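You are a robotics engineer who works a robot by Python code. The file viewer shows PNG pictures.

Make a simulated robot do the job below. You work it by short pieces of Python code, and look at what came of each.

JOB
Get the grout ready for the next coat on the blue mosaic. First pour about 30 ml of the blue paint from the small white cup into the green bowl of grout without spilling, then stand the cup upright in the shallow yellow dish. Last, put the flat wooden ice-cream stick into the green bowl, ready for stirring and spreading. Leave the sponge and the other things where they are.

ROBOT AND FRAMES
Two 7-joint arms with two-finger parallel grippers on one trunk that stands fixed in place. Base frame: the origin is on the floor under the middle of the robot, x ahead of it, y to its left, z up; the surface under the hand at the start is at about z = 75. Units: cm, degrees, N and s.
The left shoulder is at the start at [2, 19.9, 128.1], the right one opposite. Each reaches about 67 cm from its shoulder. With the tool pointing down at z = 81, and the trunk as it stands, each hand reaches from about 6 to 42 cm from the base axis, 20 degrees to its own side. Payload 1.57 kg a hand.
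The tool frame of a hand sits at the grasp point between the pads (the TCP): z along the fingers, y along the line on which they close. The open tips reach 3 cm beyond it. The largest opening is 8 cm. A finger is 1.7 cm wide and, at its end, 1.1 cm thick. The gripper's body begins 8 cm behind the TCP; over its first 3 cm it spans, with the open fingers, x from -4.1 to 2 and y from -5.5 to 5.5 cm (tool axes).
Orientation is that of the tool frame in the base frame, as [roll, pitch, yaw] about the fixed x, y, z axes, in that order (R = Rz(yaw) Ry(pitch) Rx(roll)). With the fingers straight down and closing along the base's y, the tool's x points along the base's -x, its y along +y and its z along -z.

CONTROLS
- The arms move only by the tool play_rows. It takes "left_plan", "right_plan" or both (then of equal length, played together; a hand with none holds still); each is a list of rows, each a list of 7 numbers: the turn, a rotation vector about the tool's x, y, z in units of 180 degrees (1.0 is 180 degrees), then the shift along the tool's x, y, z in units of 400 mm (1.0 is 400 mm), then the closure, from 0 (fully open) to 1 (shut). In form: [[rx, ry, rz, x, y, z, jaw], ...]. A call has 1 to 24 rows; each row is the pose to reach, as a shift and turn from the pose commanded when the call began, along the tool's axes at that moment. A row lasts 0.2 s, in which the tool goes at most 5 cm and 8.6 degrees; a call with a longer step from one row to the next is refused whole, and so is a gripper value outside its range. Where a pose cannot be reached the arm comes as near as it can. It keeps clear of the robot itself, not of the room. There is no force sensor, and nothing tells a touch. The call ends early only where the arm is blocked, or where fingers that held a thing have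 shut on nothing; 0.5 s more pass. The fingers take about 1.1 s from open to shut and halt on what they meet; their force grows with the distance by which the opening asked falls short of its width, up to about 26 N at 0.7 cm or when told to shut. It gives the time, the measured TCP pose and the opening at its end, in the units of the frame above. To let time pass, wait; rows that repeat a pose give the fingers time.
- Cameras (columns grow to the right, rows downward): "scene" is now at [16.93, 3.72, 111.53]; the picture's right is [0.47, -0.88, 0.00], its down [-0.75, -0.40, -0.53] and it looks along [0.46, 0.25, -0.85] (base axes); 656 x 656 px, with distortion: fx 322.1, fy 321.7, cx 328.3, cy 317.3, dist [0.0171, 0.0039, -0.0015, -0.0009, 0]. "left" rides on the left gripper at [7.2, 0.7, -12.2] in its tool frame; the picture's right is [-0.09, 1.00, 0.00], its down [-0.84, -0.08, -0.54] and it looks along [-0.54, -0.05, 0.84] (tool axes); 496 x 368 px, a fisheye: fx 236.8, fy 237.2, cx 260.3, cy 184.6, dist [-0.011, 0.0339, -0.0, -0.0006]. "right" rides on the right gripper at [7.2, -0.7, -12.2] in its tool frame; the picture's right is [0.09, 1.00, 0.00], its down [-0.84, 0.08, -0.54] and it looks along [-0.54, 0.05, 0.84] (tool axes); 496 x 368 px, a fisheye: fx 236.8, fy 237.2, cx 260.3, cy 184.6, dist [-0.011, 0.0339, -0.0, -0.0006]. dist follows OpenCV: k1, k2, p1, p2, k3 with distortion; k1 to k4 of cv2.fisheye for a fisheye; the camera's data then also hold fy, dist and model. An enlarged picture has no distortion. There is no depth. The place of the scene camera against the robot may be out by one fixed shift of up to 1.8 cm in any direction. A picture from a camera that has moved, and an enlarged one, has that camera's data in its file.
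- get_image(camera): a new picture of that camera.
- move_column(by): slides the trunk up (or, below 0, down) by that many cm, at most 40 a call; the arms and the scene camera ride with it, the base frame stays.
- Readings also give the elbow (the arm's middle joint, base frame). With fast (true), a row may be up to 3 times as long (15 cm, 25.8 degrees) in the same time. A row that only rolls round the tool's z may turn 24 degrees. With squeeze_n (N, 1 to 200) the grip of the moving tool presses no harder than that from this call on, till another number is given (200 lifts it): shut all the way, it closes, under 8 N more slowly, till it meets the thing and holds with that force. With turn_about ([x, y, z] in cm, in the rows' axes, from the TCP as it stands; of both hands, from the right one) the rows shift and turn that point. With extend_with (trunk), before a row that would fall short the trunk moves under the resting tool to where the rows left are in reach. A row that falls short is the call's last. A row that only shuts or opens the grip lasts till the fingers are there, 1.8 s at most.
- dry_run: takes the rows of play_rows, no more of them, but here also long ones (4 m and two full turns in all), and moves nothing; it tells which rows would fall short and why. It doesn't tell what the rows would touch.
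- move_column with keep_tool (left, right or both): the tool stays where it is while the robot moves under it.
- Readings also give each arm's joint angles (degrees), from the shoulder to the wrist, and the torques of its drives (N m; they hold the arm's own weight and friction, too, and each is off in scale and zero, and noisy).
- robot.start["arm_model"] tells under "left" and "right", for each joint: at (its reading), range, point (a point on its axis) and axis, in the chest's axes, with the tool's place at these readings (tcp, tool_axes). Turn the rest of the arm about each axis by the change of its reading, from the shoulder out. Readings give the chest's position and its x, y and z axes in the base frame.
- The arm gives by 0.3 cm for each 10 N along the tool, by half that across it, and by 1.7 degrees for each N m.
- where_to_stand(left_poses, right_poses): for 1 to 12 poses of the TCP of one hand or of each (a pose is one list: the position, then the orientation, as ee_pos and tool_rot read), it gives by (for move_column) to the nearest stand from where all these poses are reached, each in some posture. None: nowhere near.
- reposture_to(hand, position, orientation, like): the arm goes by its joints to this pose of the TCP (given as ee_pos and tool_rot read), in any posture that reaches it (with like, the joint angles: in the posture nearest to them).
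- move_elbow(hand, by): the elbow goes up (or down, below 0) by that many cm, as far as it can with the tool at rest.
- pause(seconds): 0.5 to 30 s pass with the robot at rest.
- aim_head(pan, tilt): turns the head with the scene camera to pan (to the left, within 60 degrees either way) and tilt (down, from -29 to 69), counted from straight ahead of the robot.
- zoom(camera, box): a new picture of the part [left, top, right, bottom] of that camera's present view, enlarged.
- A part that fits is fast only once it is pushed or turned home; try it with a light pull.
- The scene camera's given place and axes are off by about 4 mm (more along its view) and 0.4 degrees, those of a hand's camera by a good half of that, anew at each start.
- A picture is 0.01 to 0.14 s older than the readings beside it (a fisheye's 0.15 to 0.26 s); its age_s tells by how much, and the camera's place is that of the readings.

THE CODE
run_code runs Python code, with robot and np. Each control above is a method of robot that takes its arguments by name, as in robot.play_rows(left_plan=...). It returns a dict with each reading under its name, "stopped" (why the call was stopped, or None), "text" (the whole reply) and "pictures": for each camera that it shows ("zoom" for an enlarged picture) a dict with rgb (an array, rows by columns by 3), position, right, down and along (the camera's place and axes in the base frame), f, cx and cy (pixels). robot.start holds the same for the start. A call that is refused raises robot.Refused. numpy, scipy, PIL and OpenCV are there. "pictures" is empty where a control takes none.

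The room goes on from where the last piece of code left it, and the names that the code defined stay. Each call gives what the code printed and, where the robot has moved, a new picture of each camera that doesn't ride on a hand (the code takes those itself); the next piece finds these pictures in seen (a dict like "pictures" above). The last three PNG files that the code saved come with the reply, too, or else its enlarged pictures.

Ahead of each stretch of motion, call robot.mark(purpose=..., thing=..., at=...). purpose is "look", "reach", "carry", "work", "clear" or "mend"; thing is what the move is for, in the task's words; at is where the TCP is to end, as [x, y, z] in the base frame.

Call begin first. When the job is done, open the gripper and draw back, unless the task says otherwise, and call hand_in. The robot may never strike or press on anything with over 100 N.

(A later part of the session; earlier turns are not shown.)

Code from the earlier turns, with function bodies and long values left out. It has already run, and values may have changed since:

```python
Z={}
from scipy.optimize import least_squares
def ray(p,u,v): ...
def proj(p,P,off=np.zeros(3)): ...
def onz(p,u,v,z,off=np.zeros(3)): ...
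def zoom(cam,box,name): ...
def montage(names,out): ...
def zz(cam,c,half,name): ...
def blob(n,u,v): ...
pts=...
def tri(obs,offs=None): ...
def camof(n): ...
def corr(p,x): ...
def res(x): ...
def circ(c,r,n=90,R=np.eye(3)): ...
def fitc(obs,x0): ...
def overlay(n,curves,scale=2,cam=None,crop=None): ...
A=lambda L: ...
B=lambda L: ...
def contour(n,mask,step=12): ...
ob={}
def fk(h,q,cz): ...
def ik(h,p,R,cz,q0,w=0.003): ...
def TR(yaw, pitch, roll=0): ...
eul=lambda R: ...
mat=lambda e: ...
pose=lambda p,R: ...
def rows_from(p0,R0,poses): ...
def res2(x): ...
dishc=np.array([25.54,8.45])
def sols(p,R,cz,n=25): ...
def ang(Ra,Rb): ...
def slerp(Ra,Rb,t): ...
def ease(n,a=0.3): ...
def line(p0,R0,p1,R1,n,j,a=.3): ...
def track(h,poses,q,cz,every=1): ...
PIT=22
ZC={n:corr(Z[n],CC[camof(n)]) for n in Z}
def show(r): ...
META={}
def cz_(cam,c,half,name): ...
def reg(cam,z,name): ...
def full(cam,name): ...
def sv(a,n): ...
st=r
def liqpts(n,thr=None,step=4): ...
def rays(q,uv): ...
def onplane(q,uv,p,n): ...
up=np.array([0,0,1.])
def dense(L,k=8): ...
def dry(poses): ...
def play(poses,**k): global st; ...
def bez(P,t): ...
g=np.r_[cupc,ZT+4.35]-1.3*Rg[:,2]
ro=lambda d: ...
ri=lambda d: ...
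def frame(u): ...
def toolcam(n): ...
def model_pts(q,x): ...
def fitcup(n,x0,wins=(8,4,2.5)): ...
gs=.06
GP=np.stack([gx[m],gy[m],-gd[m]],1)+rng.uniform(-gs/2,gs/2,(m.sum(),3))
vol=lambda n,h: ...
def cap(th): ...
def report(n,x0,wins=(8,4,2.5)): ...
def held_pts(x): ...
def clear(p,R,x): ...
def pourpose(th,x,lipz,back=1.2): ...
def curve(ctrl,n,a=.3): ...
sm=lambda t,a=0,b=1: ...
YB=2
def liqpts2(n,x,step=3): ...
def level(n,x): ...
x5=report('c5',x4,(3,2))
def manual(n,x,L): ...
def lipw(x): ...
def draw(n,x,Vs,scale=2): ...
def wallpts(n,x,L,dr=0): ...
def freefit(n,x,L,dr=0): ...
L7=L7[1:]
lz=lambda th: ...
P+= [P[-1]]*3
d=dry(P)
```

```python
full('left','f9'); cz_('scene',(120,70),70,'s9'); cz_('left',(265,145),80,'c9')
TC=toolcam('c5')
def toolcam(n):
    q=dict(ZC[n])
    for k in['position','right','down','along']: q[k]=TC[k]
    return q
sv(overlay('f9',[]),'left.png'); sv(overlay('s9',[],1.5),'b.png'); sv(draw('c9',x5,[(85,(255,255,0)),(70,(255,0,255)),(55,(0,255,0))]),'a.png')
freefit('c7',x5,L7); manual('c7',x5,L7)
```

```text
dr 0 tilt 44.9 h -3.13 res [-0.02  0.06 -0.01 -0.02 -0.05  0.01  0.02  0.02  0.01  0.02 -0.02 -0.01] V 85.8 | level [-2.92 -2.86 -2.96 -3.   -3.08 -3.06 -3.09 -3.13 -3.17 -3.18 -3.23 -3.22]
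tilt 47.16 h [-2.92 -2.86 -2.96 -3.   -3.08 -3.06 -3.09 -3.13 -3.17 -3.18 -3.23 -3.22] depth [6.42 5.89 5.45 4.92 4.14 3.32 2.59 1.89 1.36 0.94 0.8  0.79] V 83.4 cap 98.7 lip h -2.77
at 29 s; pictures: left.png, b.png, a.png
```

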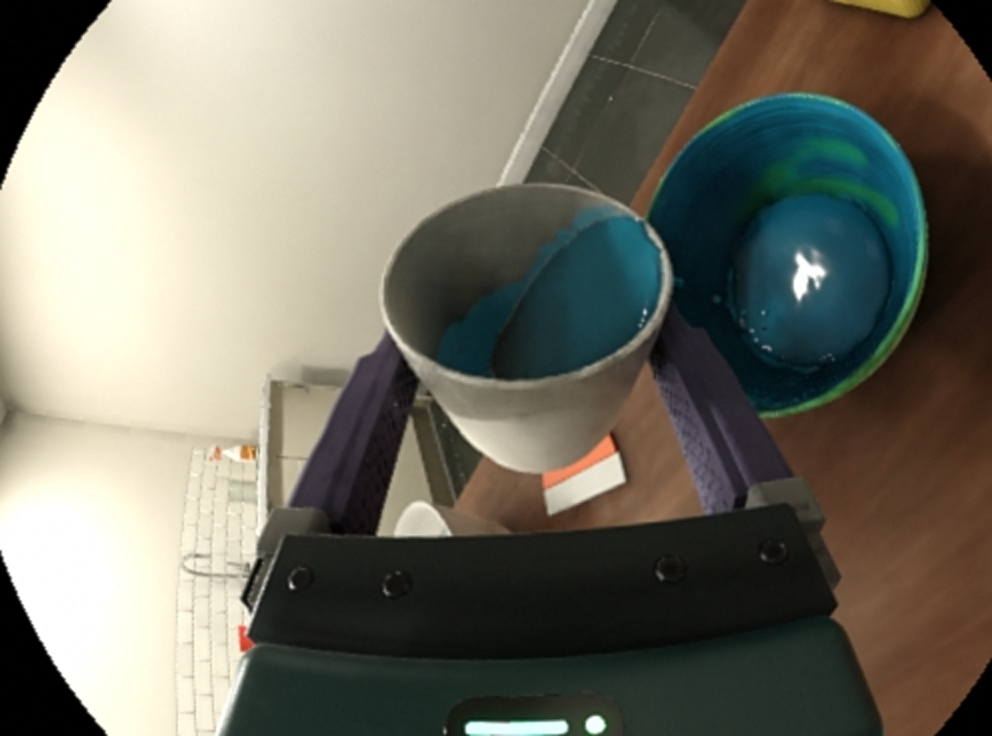

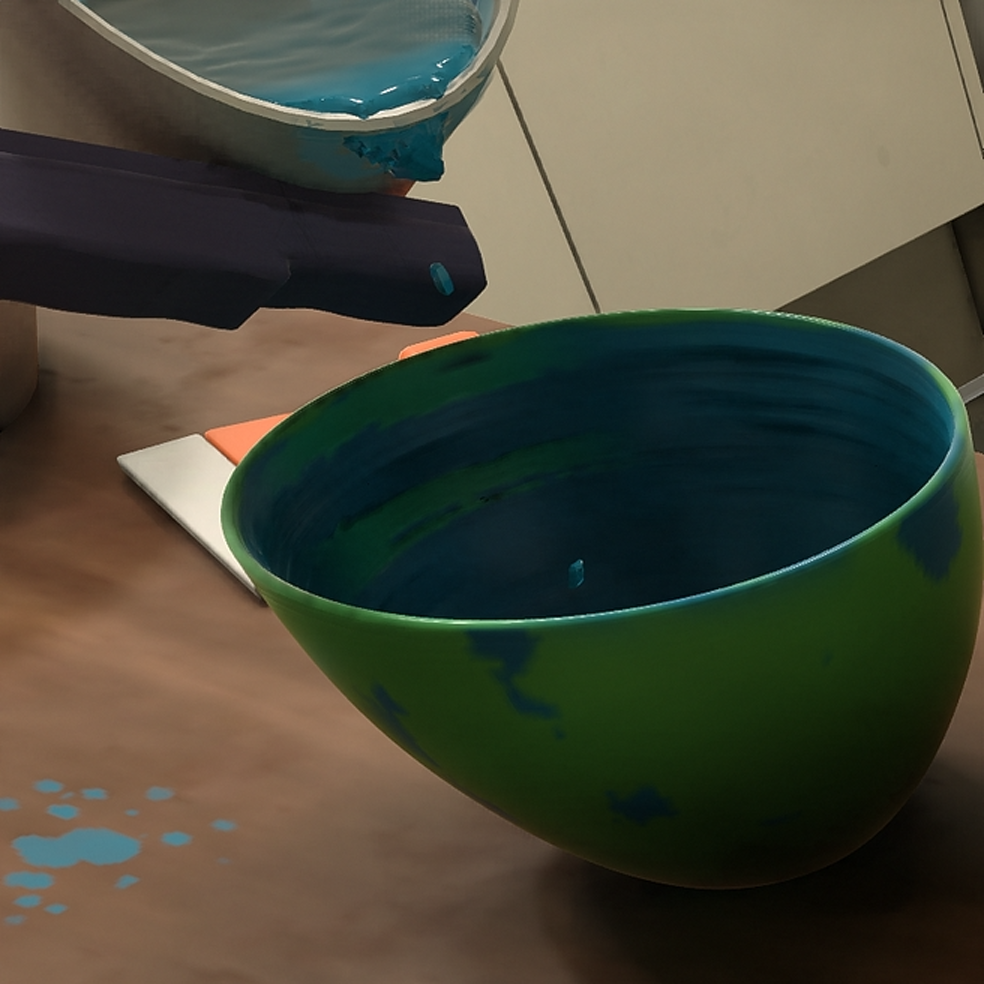

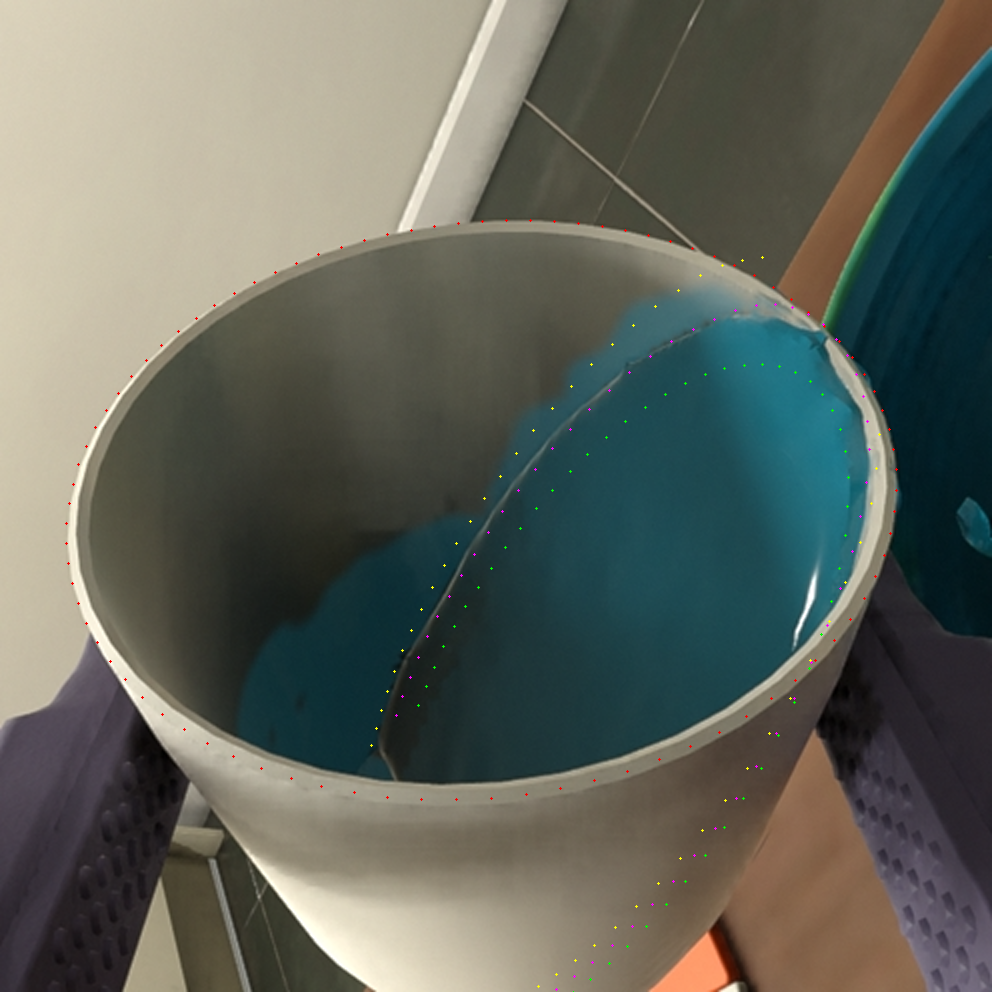

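```python
cz_('left',(265,145),80,'c10')
P=[(*pourpose(th,x5,lz(th),back=1.2-.5*(th-56)/4),1.) for th in 56+4*ease(4,.25)]; P+= [P[-1]]*6
play(P)
full('left','f11'); cz_('scene',(120,70),70,'s11'); cz_('left',(265,145),80,'c11')
L9=[(392,700),(407,655),(430,620),(460,565),(500,503),(550,440),(590,402),(628,370),(670,343),(710,322),(750,315)]
freefit('c9',x5,L9); manual('c9',x5,L9)
VV=[(85,(255,255,0)),(70,(255,0,255)),(55,(0,255,0))]
sv(draw('c10',x5,VV),'left.png'); sv(overlay('s11',[],1.5),'b.png'); sv(draw('c11',x5,VV),'a.png')
```

```text
None t 35.5 L [45.21, 48.97, 86.71] [-114.3, -23.2, -77.8] 7.19 [32.7, 75.1, -61.2, 68.3, -136.1, -10.3, -24.5] elb [7.43, 42.62, 105.69] chest [-0.08, -0.02, 112.18] tq [7.09, 8.93, 4.16, -0.37, 0.15, -1.13, 0.04]
 err [-0.12 -0.03 -0.04] 0.3
dr 0 tilt 54.6 h -2.95 res [ 0.    0.04 -0.05 -0.02  0.01  0.03  0.01  0.01 -0.    0.   -0.03] V 73.7 | level [-2.81 -2.79 -2.9  -2.89 -2.88 -2.89 -2.93 -2.95 -2.98 -2.99 -3.02]
tilt 55.98 h [-2.81 -2.79 -2.9  -2.89 -2.88 -2.89 -2.93 -2.95 -2.98 -2.99 -3.02] depth [6.68 6.09 5.63 4.77 3.78 2.76 2.12 1.56 1.04 0.58 0.26] V 73.6 cap 62.5 lip h -3.13
at 36 s; pictures: scene, left.png, b.png, a.png
```

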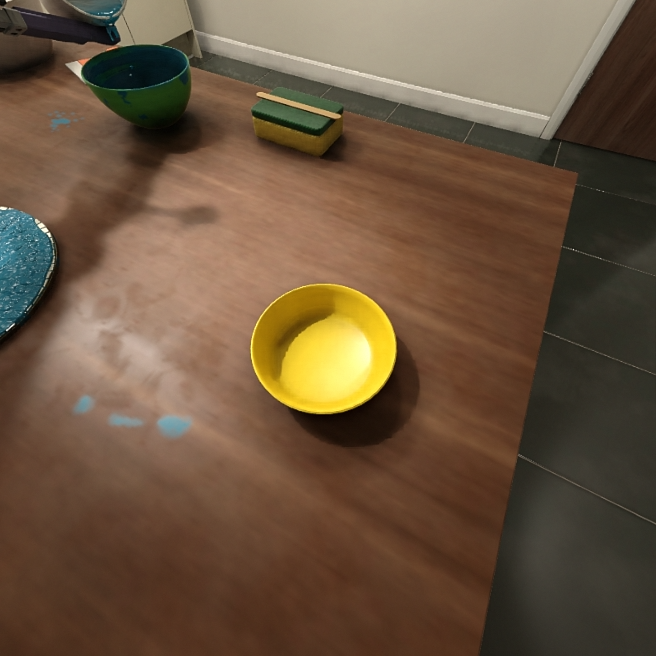

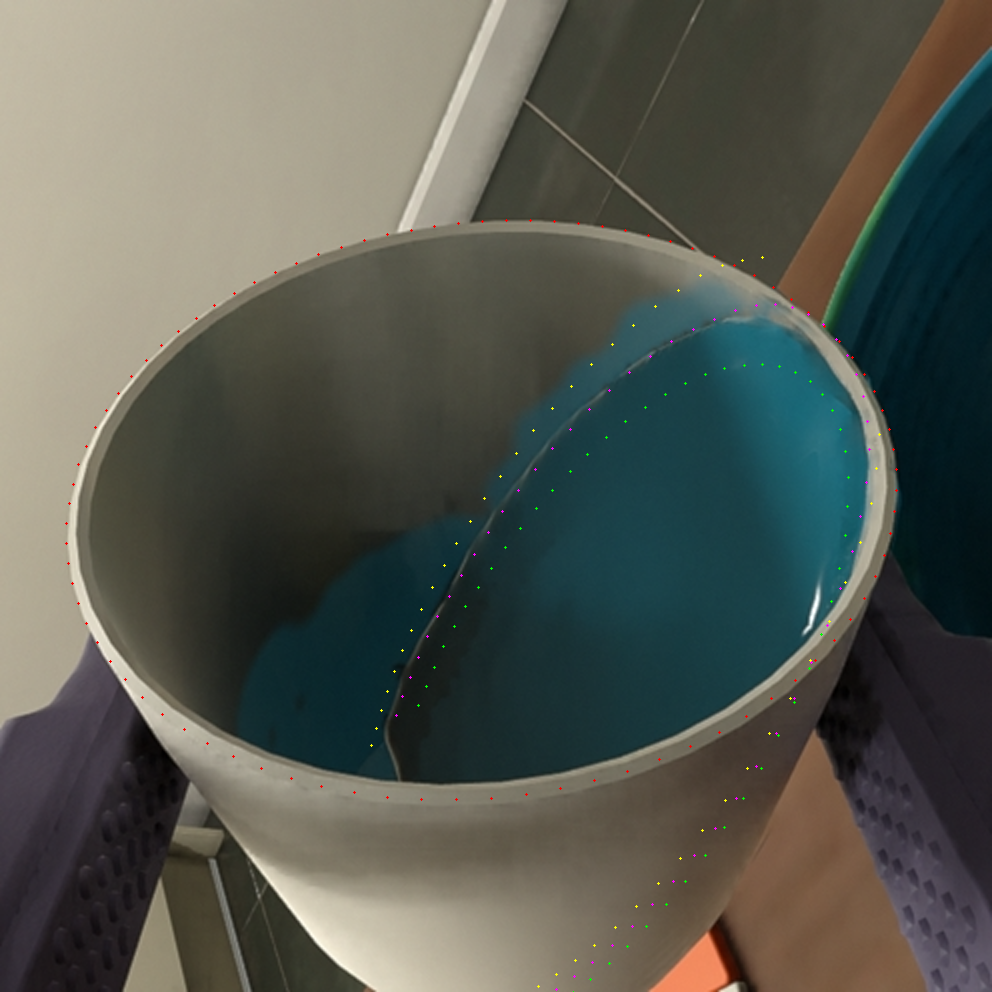

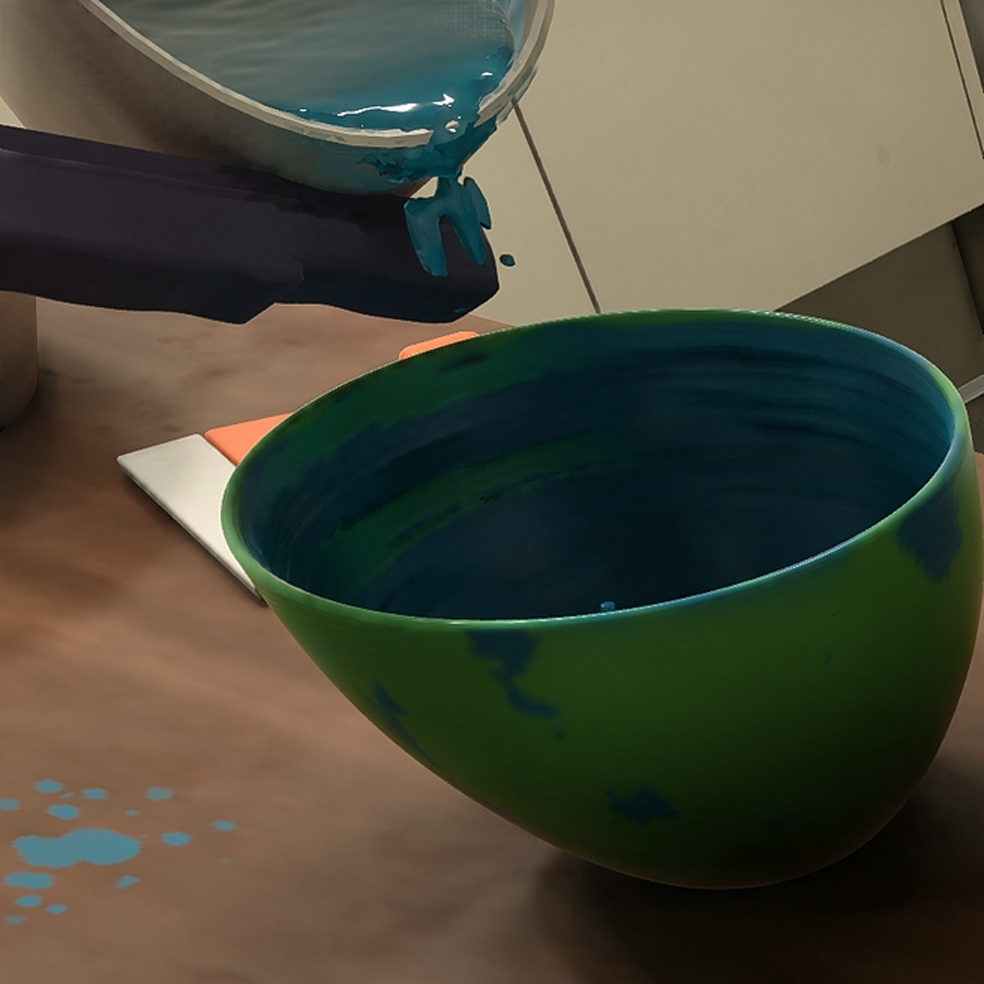

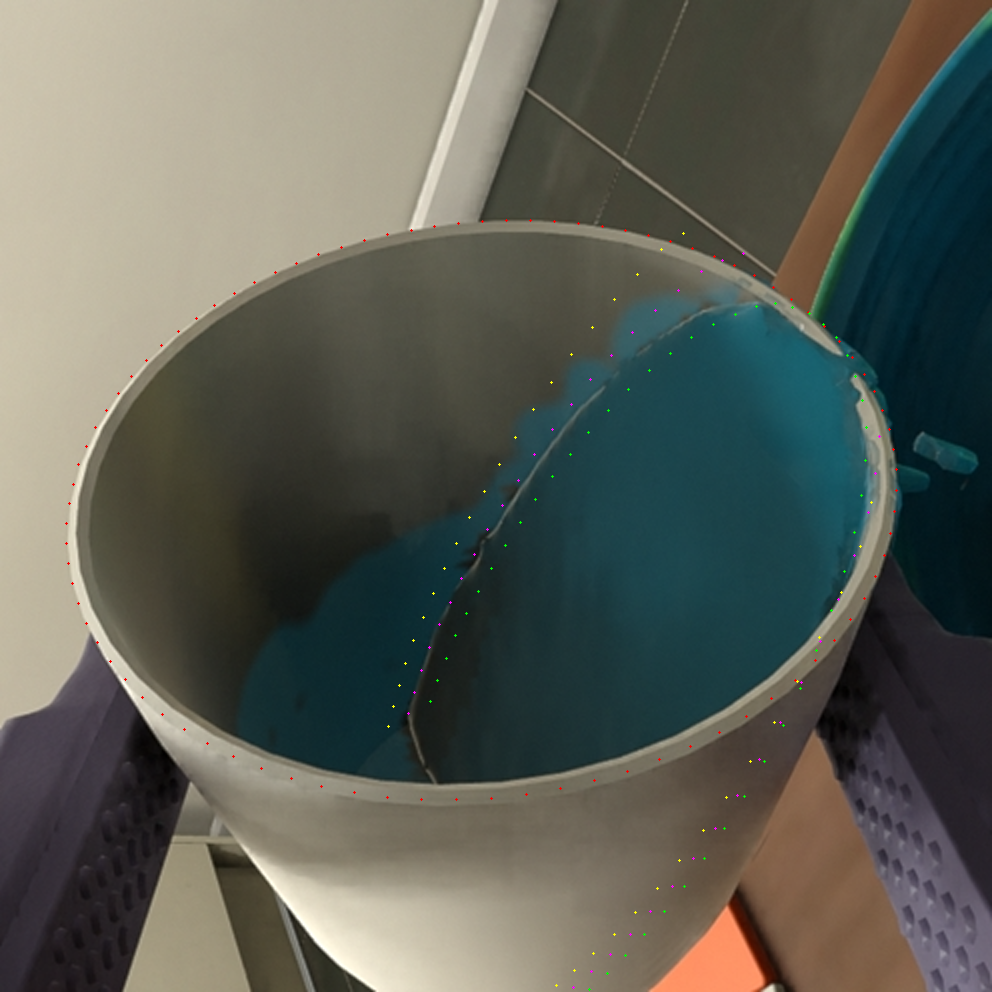

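```python
cz_('left',(265,145),80,'c12'); cz_('scene',(120,70),70,'s12'); cz_('left',(395,130),85,'b12')
sv(overlay('b12',[]),'left.png'); sv(overlay('s12',[],1.5),'b.png'); sv(draw('c12',x5,VV),'a.png')
```

```text
at 40 s; pictures: left.png, b.png, a.png
```

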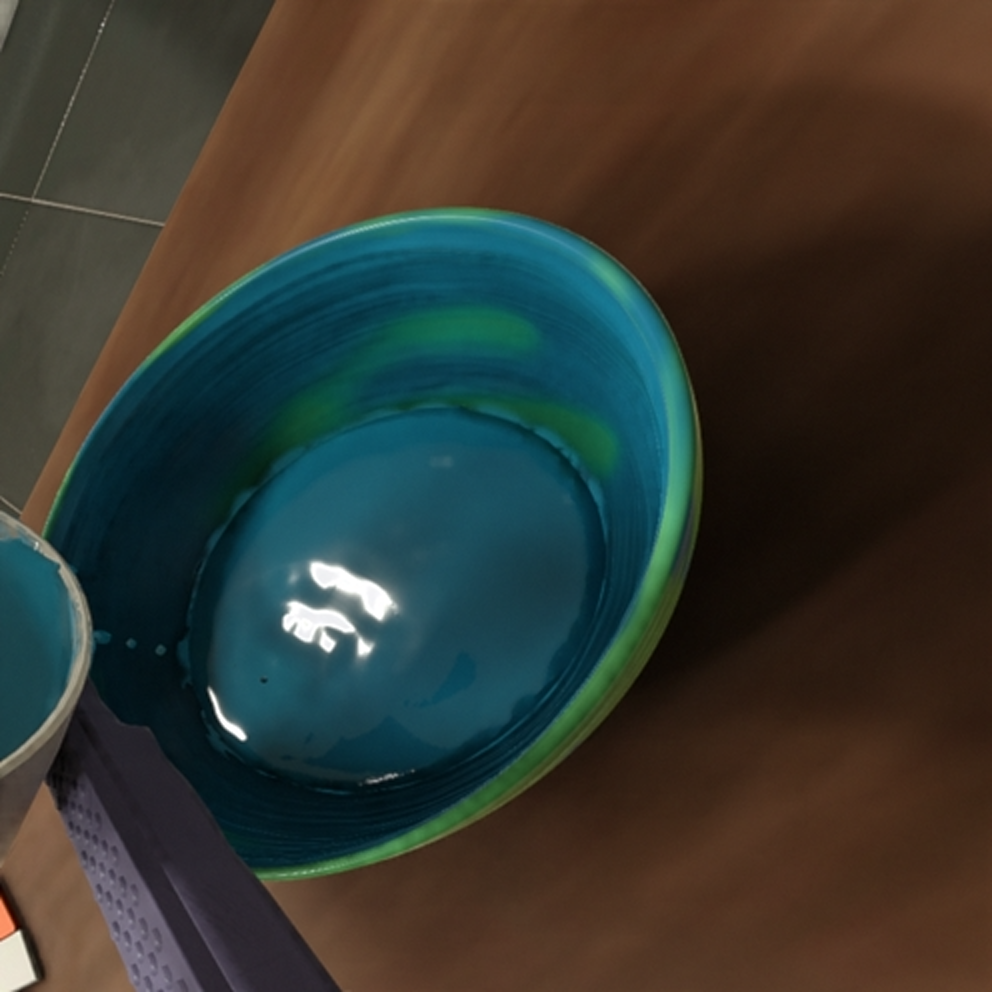

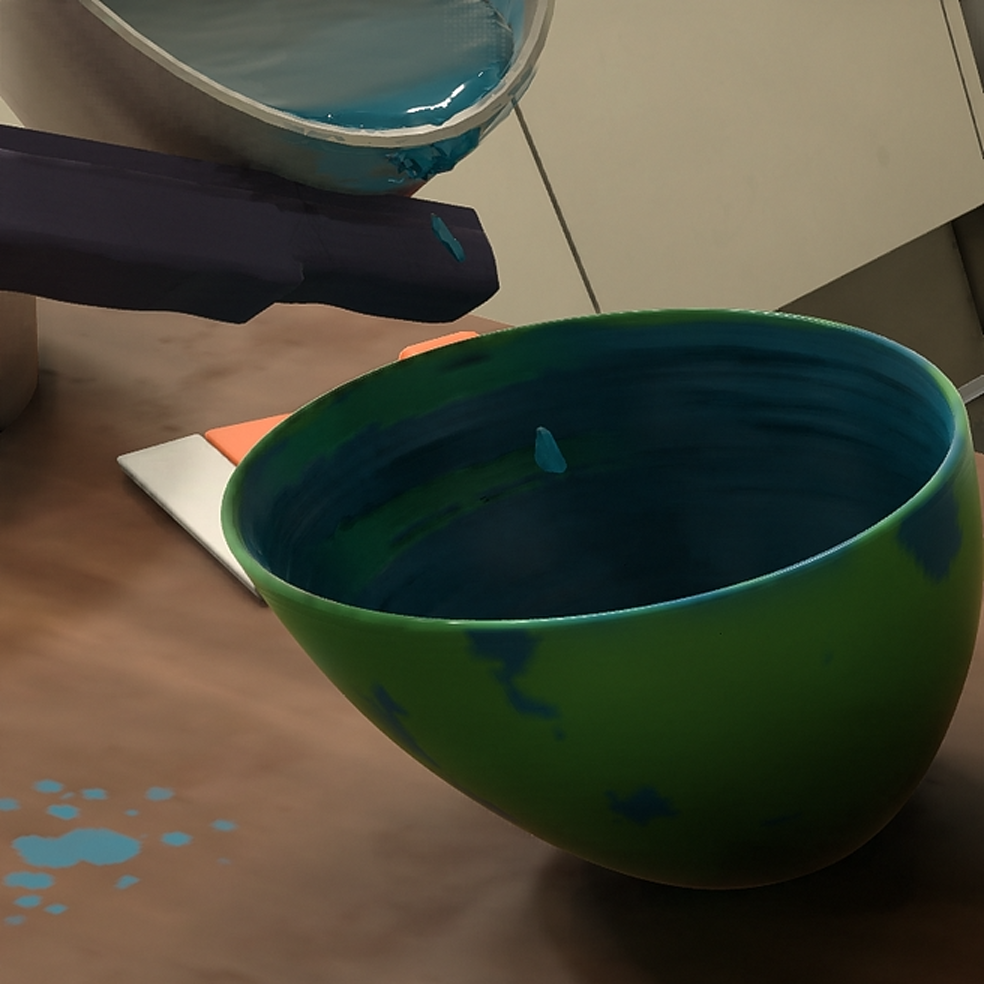

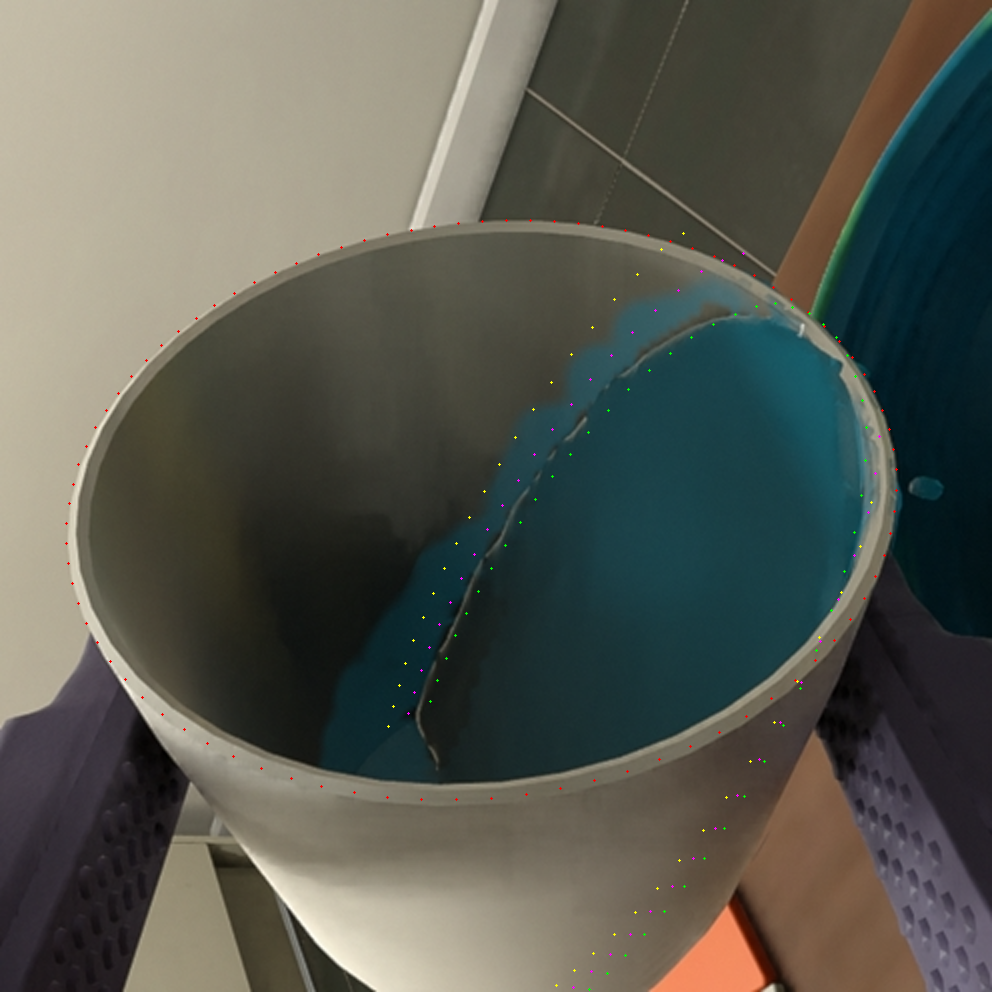

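```python
cz_('left',(265,145),80,'c13')
L12=[(424,690),(442,650),(462,607),(485,560),(510,520),(550,458),(585,417),(625,375),(665,343),(705,322)]
freefit('c12',x5,L12); manual('c12',x5,L12)
L10=[(395,705),(410,662),(435,618),(462,565),(500,505),(550,443),(590,406),(635,368),(680,338),(720,321)]
freefit('c10',x5,L10)
L8=[(380,710),(398,665),(428,610),(462,545),(500,490),(550,422),(595,372),(640,333),(690,312)]
freefit('c8',x5,L8)
print(wallpts('c12',x5,[(417,716),(385,737),(362,762)])[0])
sv(draw('c13',x5,VV),'a.png')
```

```text
dr 0 tilt 59.3 h -3.03 res [ 0.02 -0.03 -0.03  0.01  0.01  0.04  0.02  0.02 -0.01 -0.05] V 60.2 | level [-2.95 -3.02 -3.02 -2.98 -3.   -2.97 -3.   -3.01 -3.04 -3.09]
tilt 59.84 h [-2.95 -3.02 -3.02 -2.98 -3.   -2.97 -3.   -3.01 -3.04 -3.09] depth [6.81 6.24 5.54 4.74 4.07 3.04 2.35 1.64 1.06 0.61] V 60.1 cap 48.7 lip h -3.27
dr 0 tilt 55.3 h -2.97 res [-0.01  0.01 -0.05  0.01  0.04  0.04 -0.   -0.01 -0.01 -0.02] V 71.8 | level [-2.89 -2.88 -2.96 -2.91 -2.89 -2.91 -2.96 -2.97 -2.99 -3.  ]
dr 0 tilt 55.1 h -2.79 res [ 0.05  0.01 -0.07 -0.01 -0.02  0.02  0.04  0.04 -0.05] V 80.7 | level [-2.64 -2.7  -2.78 -2.75 -2.78 -2.75 -2.75 -2.76 -2.85]
[[-2.35 -1.34 -7.15]
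 [-2.   -1.84 -7.15]
 [-1.57 -2.19 -7.15]]
at 44 s; pictures: a.png
```

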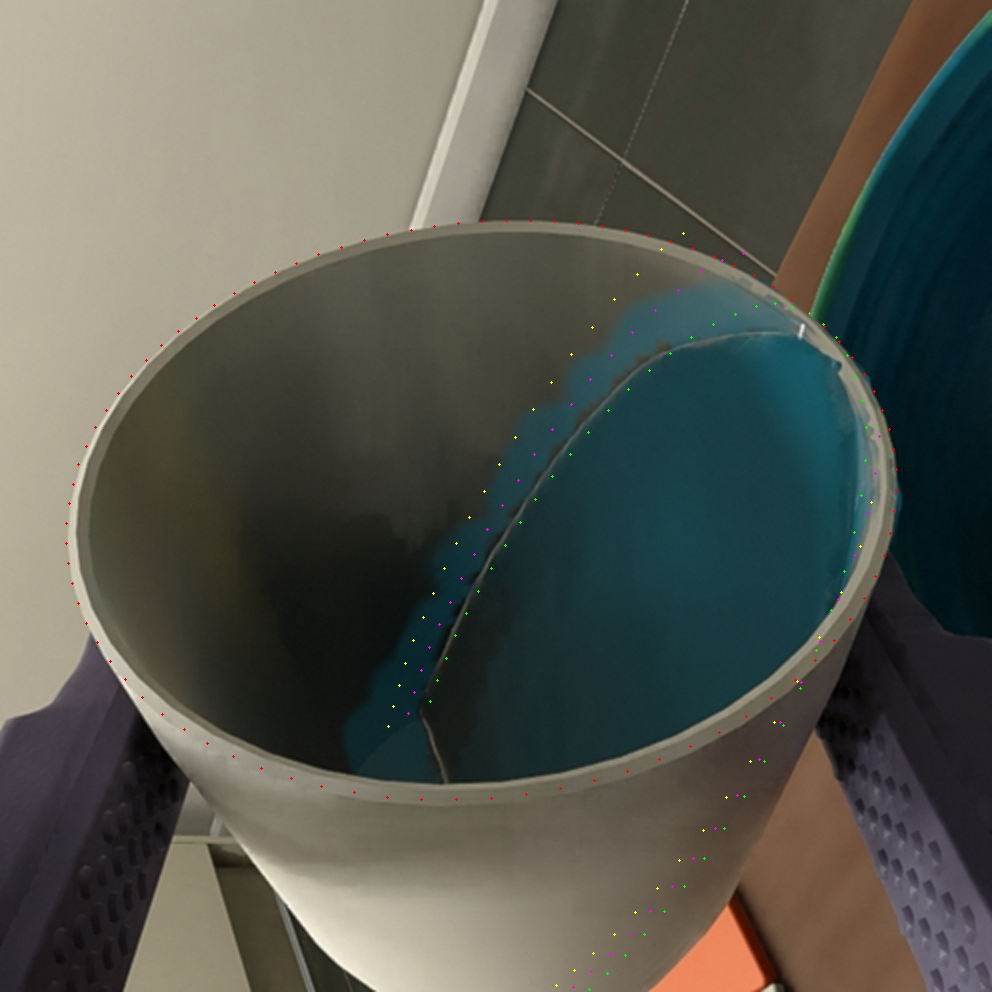

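```python
p61,R61=pourpose(61.0,x5,lz(61),back=.7)
pu=np.array([44.6,46.3,87.6]); Ru=TR(YB,PIT)
P1=[(p61,R61,1.)]*13
P2=[(np.r_[(p61+(pu-p61)*sm(t,.1,1))[:2],p61[2]+(pu[2]-p61[2])*sm(t,0,.5)],slerp(R61,Ru,t),1.) for t in ease(14,.3)]
print([round(float(clear(p,R,x5)),2) for p,R,_ in P2]); d=dry(P1[:1]+P2); print(d)
track('left',P2,np.array(st['left_joint angles']),112.2,3)
if d=='every row is in reach' and min(clear(p,R,x5) for p,R,_ in P2)>1:
    play(P1); cz_('left',(265,145),80,'c14')
    play(P2)
    cz_('left',(265,145),80,'c15'); cz_('scene',(120,70),70,'s15')
    sv(draw('c14',x5,VV),'left.png'); sv(overlay('s15',[],1.5),'b.png'); sv(draw('c15',x5,[(88.8,(255,255,0)),(58.8,(0,255,0))]),'a.png')
```

```text
[1.68, 1.63, 1.55, 1.42, 1.25, 1.58, 1.96, 2.23, 2.43, 2.55, 2.55, 2.48, 2.41, 2.38]
every row is in reach
0 [45.3 49.  86.8] [  33.   75.  -61.   68. -136.  -11.  -25.] 0.0 elb [  8.  42. 106.] wr [26. 48. 95.] cam [35. 42. 94.]
3 [45.3 48.9 87.1] [  34.   76.  -63.   69. -133.  -11.  -16.] 0.0 elb [  8.  42. 106.] wr [26. 48. 95.] cam [36. 43. 95.]
6 [45.  47.9 87.6] [  29.   77.  -57.   75. -118.   -8.  -10.] 0.0 elb [  7.  43. 106.] wr [26. 47. 95.] cam [36. 43. 98.]
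9 [44.7 46.6 87.6] [ 20.  78. -47.  79. -95.  -6. -15.] 0.01 elb [  6.  43. 106.] wr [25. 46. 95.] cam [36. 44. 99.]
12 [44.6 46.3 87.6] [ 18.  78. -46.  81. -87.  -6. -12.] 0.0 elb [  6.  43. 106.] wr [25. 46. 95.] cam [36. 46. 99.]
13 [44.6 46.3 87.6] [ 18.  78. -46.  81. -87.  -6. -11.] 0.0 elb [  6.  43. 106.] wr [25. 46. 95.] cam [36. 46. 99.]
None t 51.2 L [45.3, 49.08, 86.84] [-113.8, -22.2, -78.2] 7.19 [31.3, 75.1, -59.4, 68.6, -135.3, -10.3, -26.7] elb [7.6, 42.47, 105.86] chest [-0.08, -0.02, 112.18] tq [6.9, 9.28, 4.04, -0.15, 0.16, -1.1, 0.02]
 err [-0.05  0.12  0.04] 0.38
None t 54.6 L [44.73, 46.38, 87.69] [180.0, -67.9, 2.0] 7.19 [11.3, 76.0, -35.6, 80.8, -83.7, -3.4, -16.9] elb [5.56, 42.56, 105.59] chest [-0.08, -0.02, 112.17] tq [6.33, 9.74, 4.59, 0.51, -0.02, -1.53, -0.02]
 err [0.13 0.08 0.09] 0.1
at 55 s; pictures: scene, left.png, b.png, a.png
```

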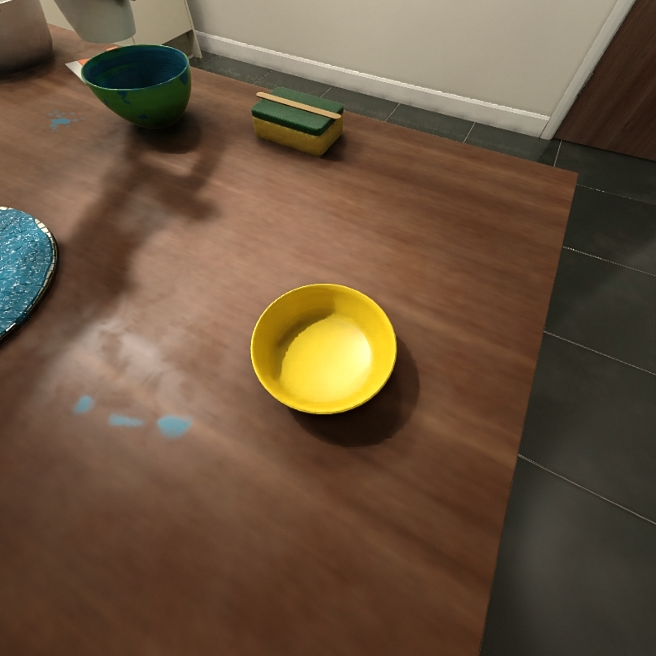

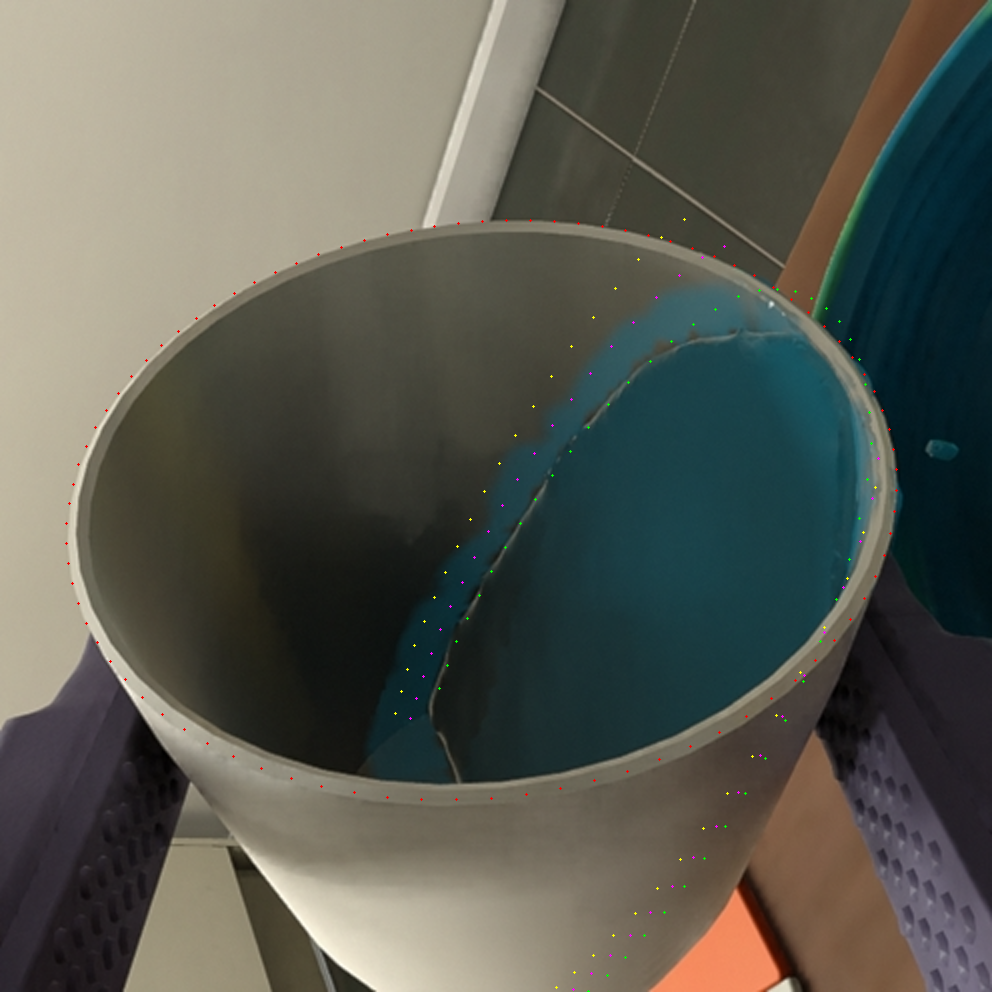

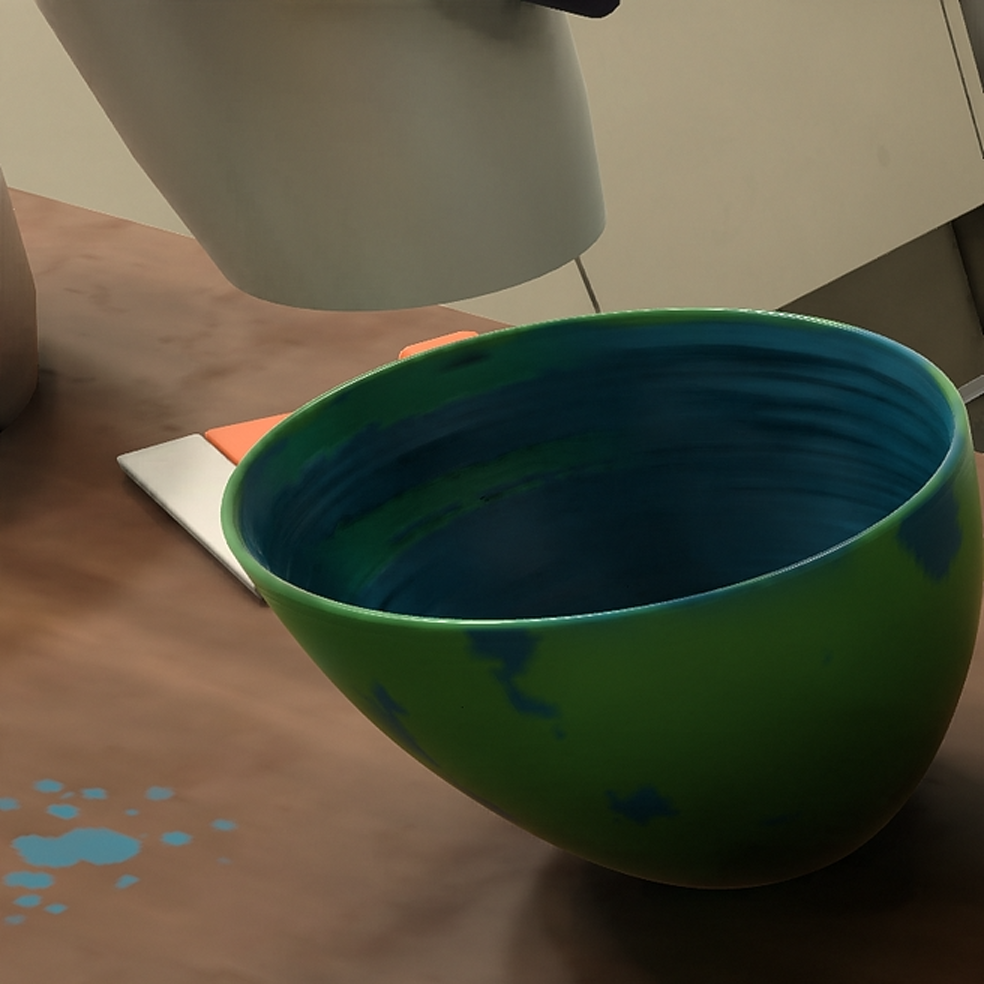

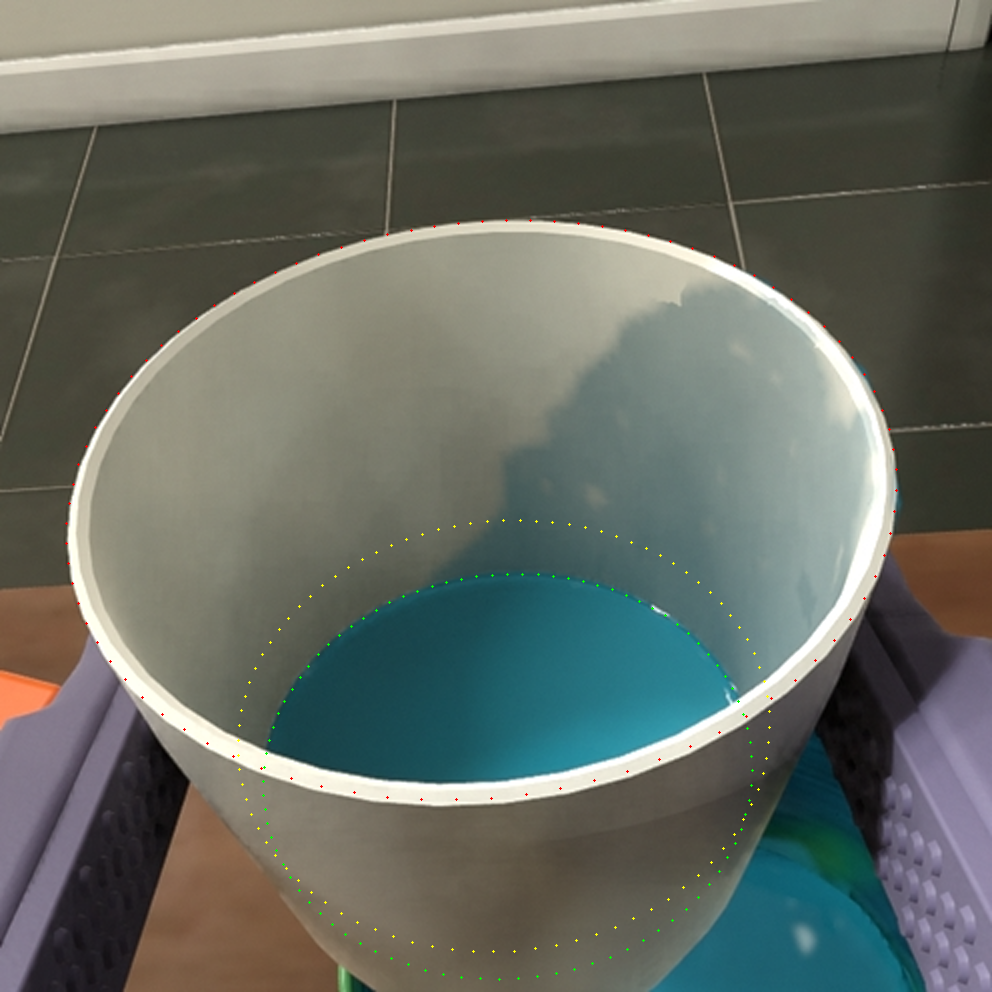

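```python
cz_('left',(265,145),80,'c16'); sv(draw('c16',x5,[(88.8,(255,255,0)),(58.8,(0,255,0))]),'a.png')
manual('c15',x5,[(272,735),(300,675),(350,625),(430,587),(510,574),(600,584),(660,610),(715,665)])
im=Z['dish2']['rgb'].astype(float); ob2=dict(ob); ob2['dish2']=contour('dish2',(im[...,1]-im[...,2])>70); print('dish',fitc(ob2,[25,8,77,5]))
k=656/992
fl={'dish2':[(764*k,520*k),(745*k,440*k),(700*k,378*k),(755*k,620*k),(690*k,735*k),(590*k,785*k),(490*k,800*k)],'dish':[(494,330),(483,260),(470,410),(400,478),(330,494)],'rdish':[(143,280),(152,235),(180,198),(150,330),(185,375)],'ldish':[(216,245),(222,205),(235,290),(275,328)]}
print('floor',fitc(fl,[25.5,8.5,75.2,3.5]))
print(tri([(ZC[n],u,v) for n,u,v in pts['a']+[blob('sspot3',535,385)]]))
for YD in[-70,-80]:
    Rd=TR(YD,PIT); U=Rd@frame(np.array([1,x5[3],x5[4]]))[:,2]; off=Rd@x5[:3]
    pd=np.r_[dishc-off[:2],g[2]+.25]; pa=pd+[0,0,1.0]
    P=[(p,slerp(Ru,Rd,np.sin(np.clip(k/.88,0,1)*np.pi/2)),1.) for p,k in curve([pu,[40,30,88],pd+[3,3,9],pd+[0,0,9],pd+[0,0,6],pa],24,.3)]
    track('left',P,np.array(st['left_joint angles']),112.2,2); print(dry(P))
```

```text
tilt 0.66 h [-5.1  -5.04 -5.03 -5.06 -5.06 -5.03 -5.01 -5.1 ] depth [5.1  5.03 5.01 5.03 5.03 4.99 4.98 5.07] V 58.8 cap 248.1 lip h -0.04
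dish (array([25.53,  8.46, 77.56,  5.01]), np.float64(0.030580450422856467))
floor (array([25.48,  8.64, 75.3 ,  3.73]), np.float64(0.09962441475652307))
(array([16.31, 15.05, 74.83]), [0.02, 0.02, 0.02, 0.04])
0 [44.5 46.1 87.6] [ 13.  77. -38.  81. -92.  -5.  -8.] 0.01 elb [  6.  43. 106.] wr [25. 46. 95.] cam [36. 45. 99.]
2 [44.1 44.6 87.6] [  22.   80.  -52.   82. -112.   -9.   14.] 0.01 elb [  6.  43. 107.] wr [25. 46. 96.] cam [35. 45. 99.]
4 [43.1 41.7 87.7] [  30.   82.  -64.   84. -133.  -15.   35.] 0.0 elb [  6.  43. 108.] wr [24. 46. 96.] cam [35. 43. 99.]
6 [41.4 37.4 87.9] [  35.   84.  -70.   86. -153.  -23.   49.] 0.0 elb [  6.  43. 109.] wr [24. 45. 96.] cam [33. 40. 99.]
8 [39.1 32.4 88. ] [  49.   85.  -86.   90. -164.  -31.   54.] 0.01 elb [  6.  43. 109.] wr [24. 44. 96.] cam [32. 37. 99.]
10 [36.6 27.5 88.2] [  88.   83. -129.   94. -164.  -36.   51.] 0.01 elb [  7.  43. 110.] wr [24. 42. 96.] cam [31. 34. 99.]
12 [33.9 22.6 88.3] [ 103.   80. -145.  101. -164.  -36.   47.] 0.0 elb [  8.  43. 111.] wr [24. 39. 96.] cam [ 29.  30. 100.]
14 [31.  17.9 88.3] [ 103.   78. -147.  110. -164.  -32.   43.] 0.06 elb [  9.  43. 111.] wr [23. 36. 96.] cam [27. 26. 99.]
16 [27.9 13.3 87.8] [  96.   76. -143.  119. -160.  -24.   34.] 0.0 elb [  9.  43. 111.] wr [21. 32. 96.] cam [24. 21. 99.]
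18 [25.6 10.1 85.6] [  76.   74. -129.  123. -146.  -17.   15.] 0.0 elb [ 10.  42. 109.] wr [19. 28. 94.] cam [22. 18. 97.]
20 [25.2  9.6 82.7] [  65.   69. -122.  117. -140.  -19.    5.] 0.0 elb [ 11.  41. 106.] wr [19. 28. 91.] cam [22. 18. 94.]
22 [25.2  9.6 81.1] [  61.   67. -121.  114. -138.  -21.    3.] 0.0 elb [ 11.  41. 106.] wr [19. 28. 89.] cam [22. 18. 92.]
23 [25.2  9.6 80.9] [  61.   67. -121.  113. -138.  -22.    3.] 0.0 elb [ 11.  41. 105.] wr [19. 28. 89.] cam [22. 18. 92.]
every row is in reach
0 [44.5 46.1 87.6] [ 14.  77. -39.  81. -93.  -5.  -6.] 0.02 elb [  6.  43. 106.] wr [25. 46. 95.] cam [36. 46. 99.]
2 [44.1 44.6 87.6] [  25.   80.  -56.   81. -117.  -10.   20.] 0.01 elb [  6.  43. 107.] wr [25. 46. 96.] cam [35. 45. 99.]
4 [43.1 41.7 87.7] [  35.   82.  -69.   82. -141.  -17.   42.] 0.0 elb [  6.  43. 108.] wr [24. 46. 96.] cam [35. 43. 99.]
6 [41.4 37.5 87.9] [  40.   83.  -75.   82. -161.  -28.   56.] 0.0 elb [  6.  43. 108.] wr [24. 46. 96.] cam [34. 41. 99.]
8 [39.2 32.4 88. ] [  75.   81. -114.   82. -164.  -40.   55.] 0.01 elb [  7.  43. 110.] wr [25. 46. 96.] cam [33. 38. 99.]
10 [36.7 27.5 88.2] [  95.   77. -138.   86. -164.  -46.   51.] 0.0 elb [  9.  43. 111.] wr [26. 44. 96.] cam [32. 34. 99.]
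12 [34.  22.7 88.3] [ 102.   73. -147.   91. -164.  -48.   47.] 0.12 elb [ 11.  42. 112.] wr [26. 41. 96.] cam [ 30.  30. 100.]
14 [31.1 17.9 88.3] [ 100.   70. -147.   99. -164.  -45.   43.] 0.54 elb [ 12.  42. 112.] wr [26. 37. 95.] cam [28. 26. 99.]
16 [28.1 13.3 87.8] [ 100.   68. -147.  110. -164.  -36.   39.] 0.21 elb [ 12.  42. 112.] wr [24. 32. 95.] cam [26. 22. 99.]
18 [25.8 10.2 85.6] [  89.   66. -141.  115. -159.  -28.   30.] 0.0 elb [ 13.  41. 110.] wr [22. 29. 94.] cam [24. 19. 97.]
20 [25.4  9.7 82.7] [  78.   63. -135.  110. -155.  -29.   23.] 0.0 elb [ 14.  40. 108.] wr [22. 29. 91.] cam [23. 18. 94.]
22 [25.4  9.7 81.1] [  74.   61. -133.  106. -153.  -30.   20.] 0.0 elb [ 14.  40. 107.] wr [22. 29. 89.] cam [23. 18. 92.]
23 [25.4  9.7 80.9] [  73.   60. -133.  105. -153.  -31.   20.] 0.0 elb [ 14.  40. 107.] wr [22. 29. 89.] cam [23. 18. 92.]
every row is in reach
at 55 s; pictures: scene, a.png
```

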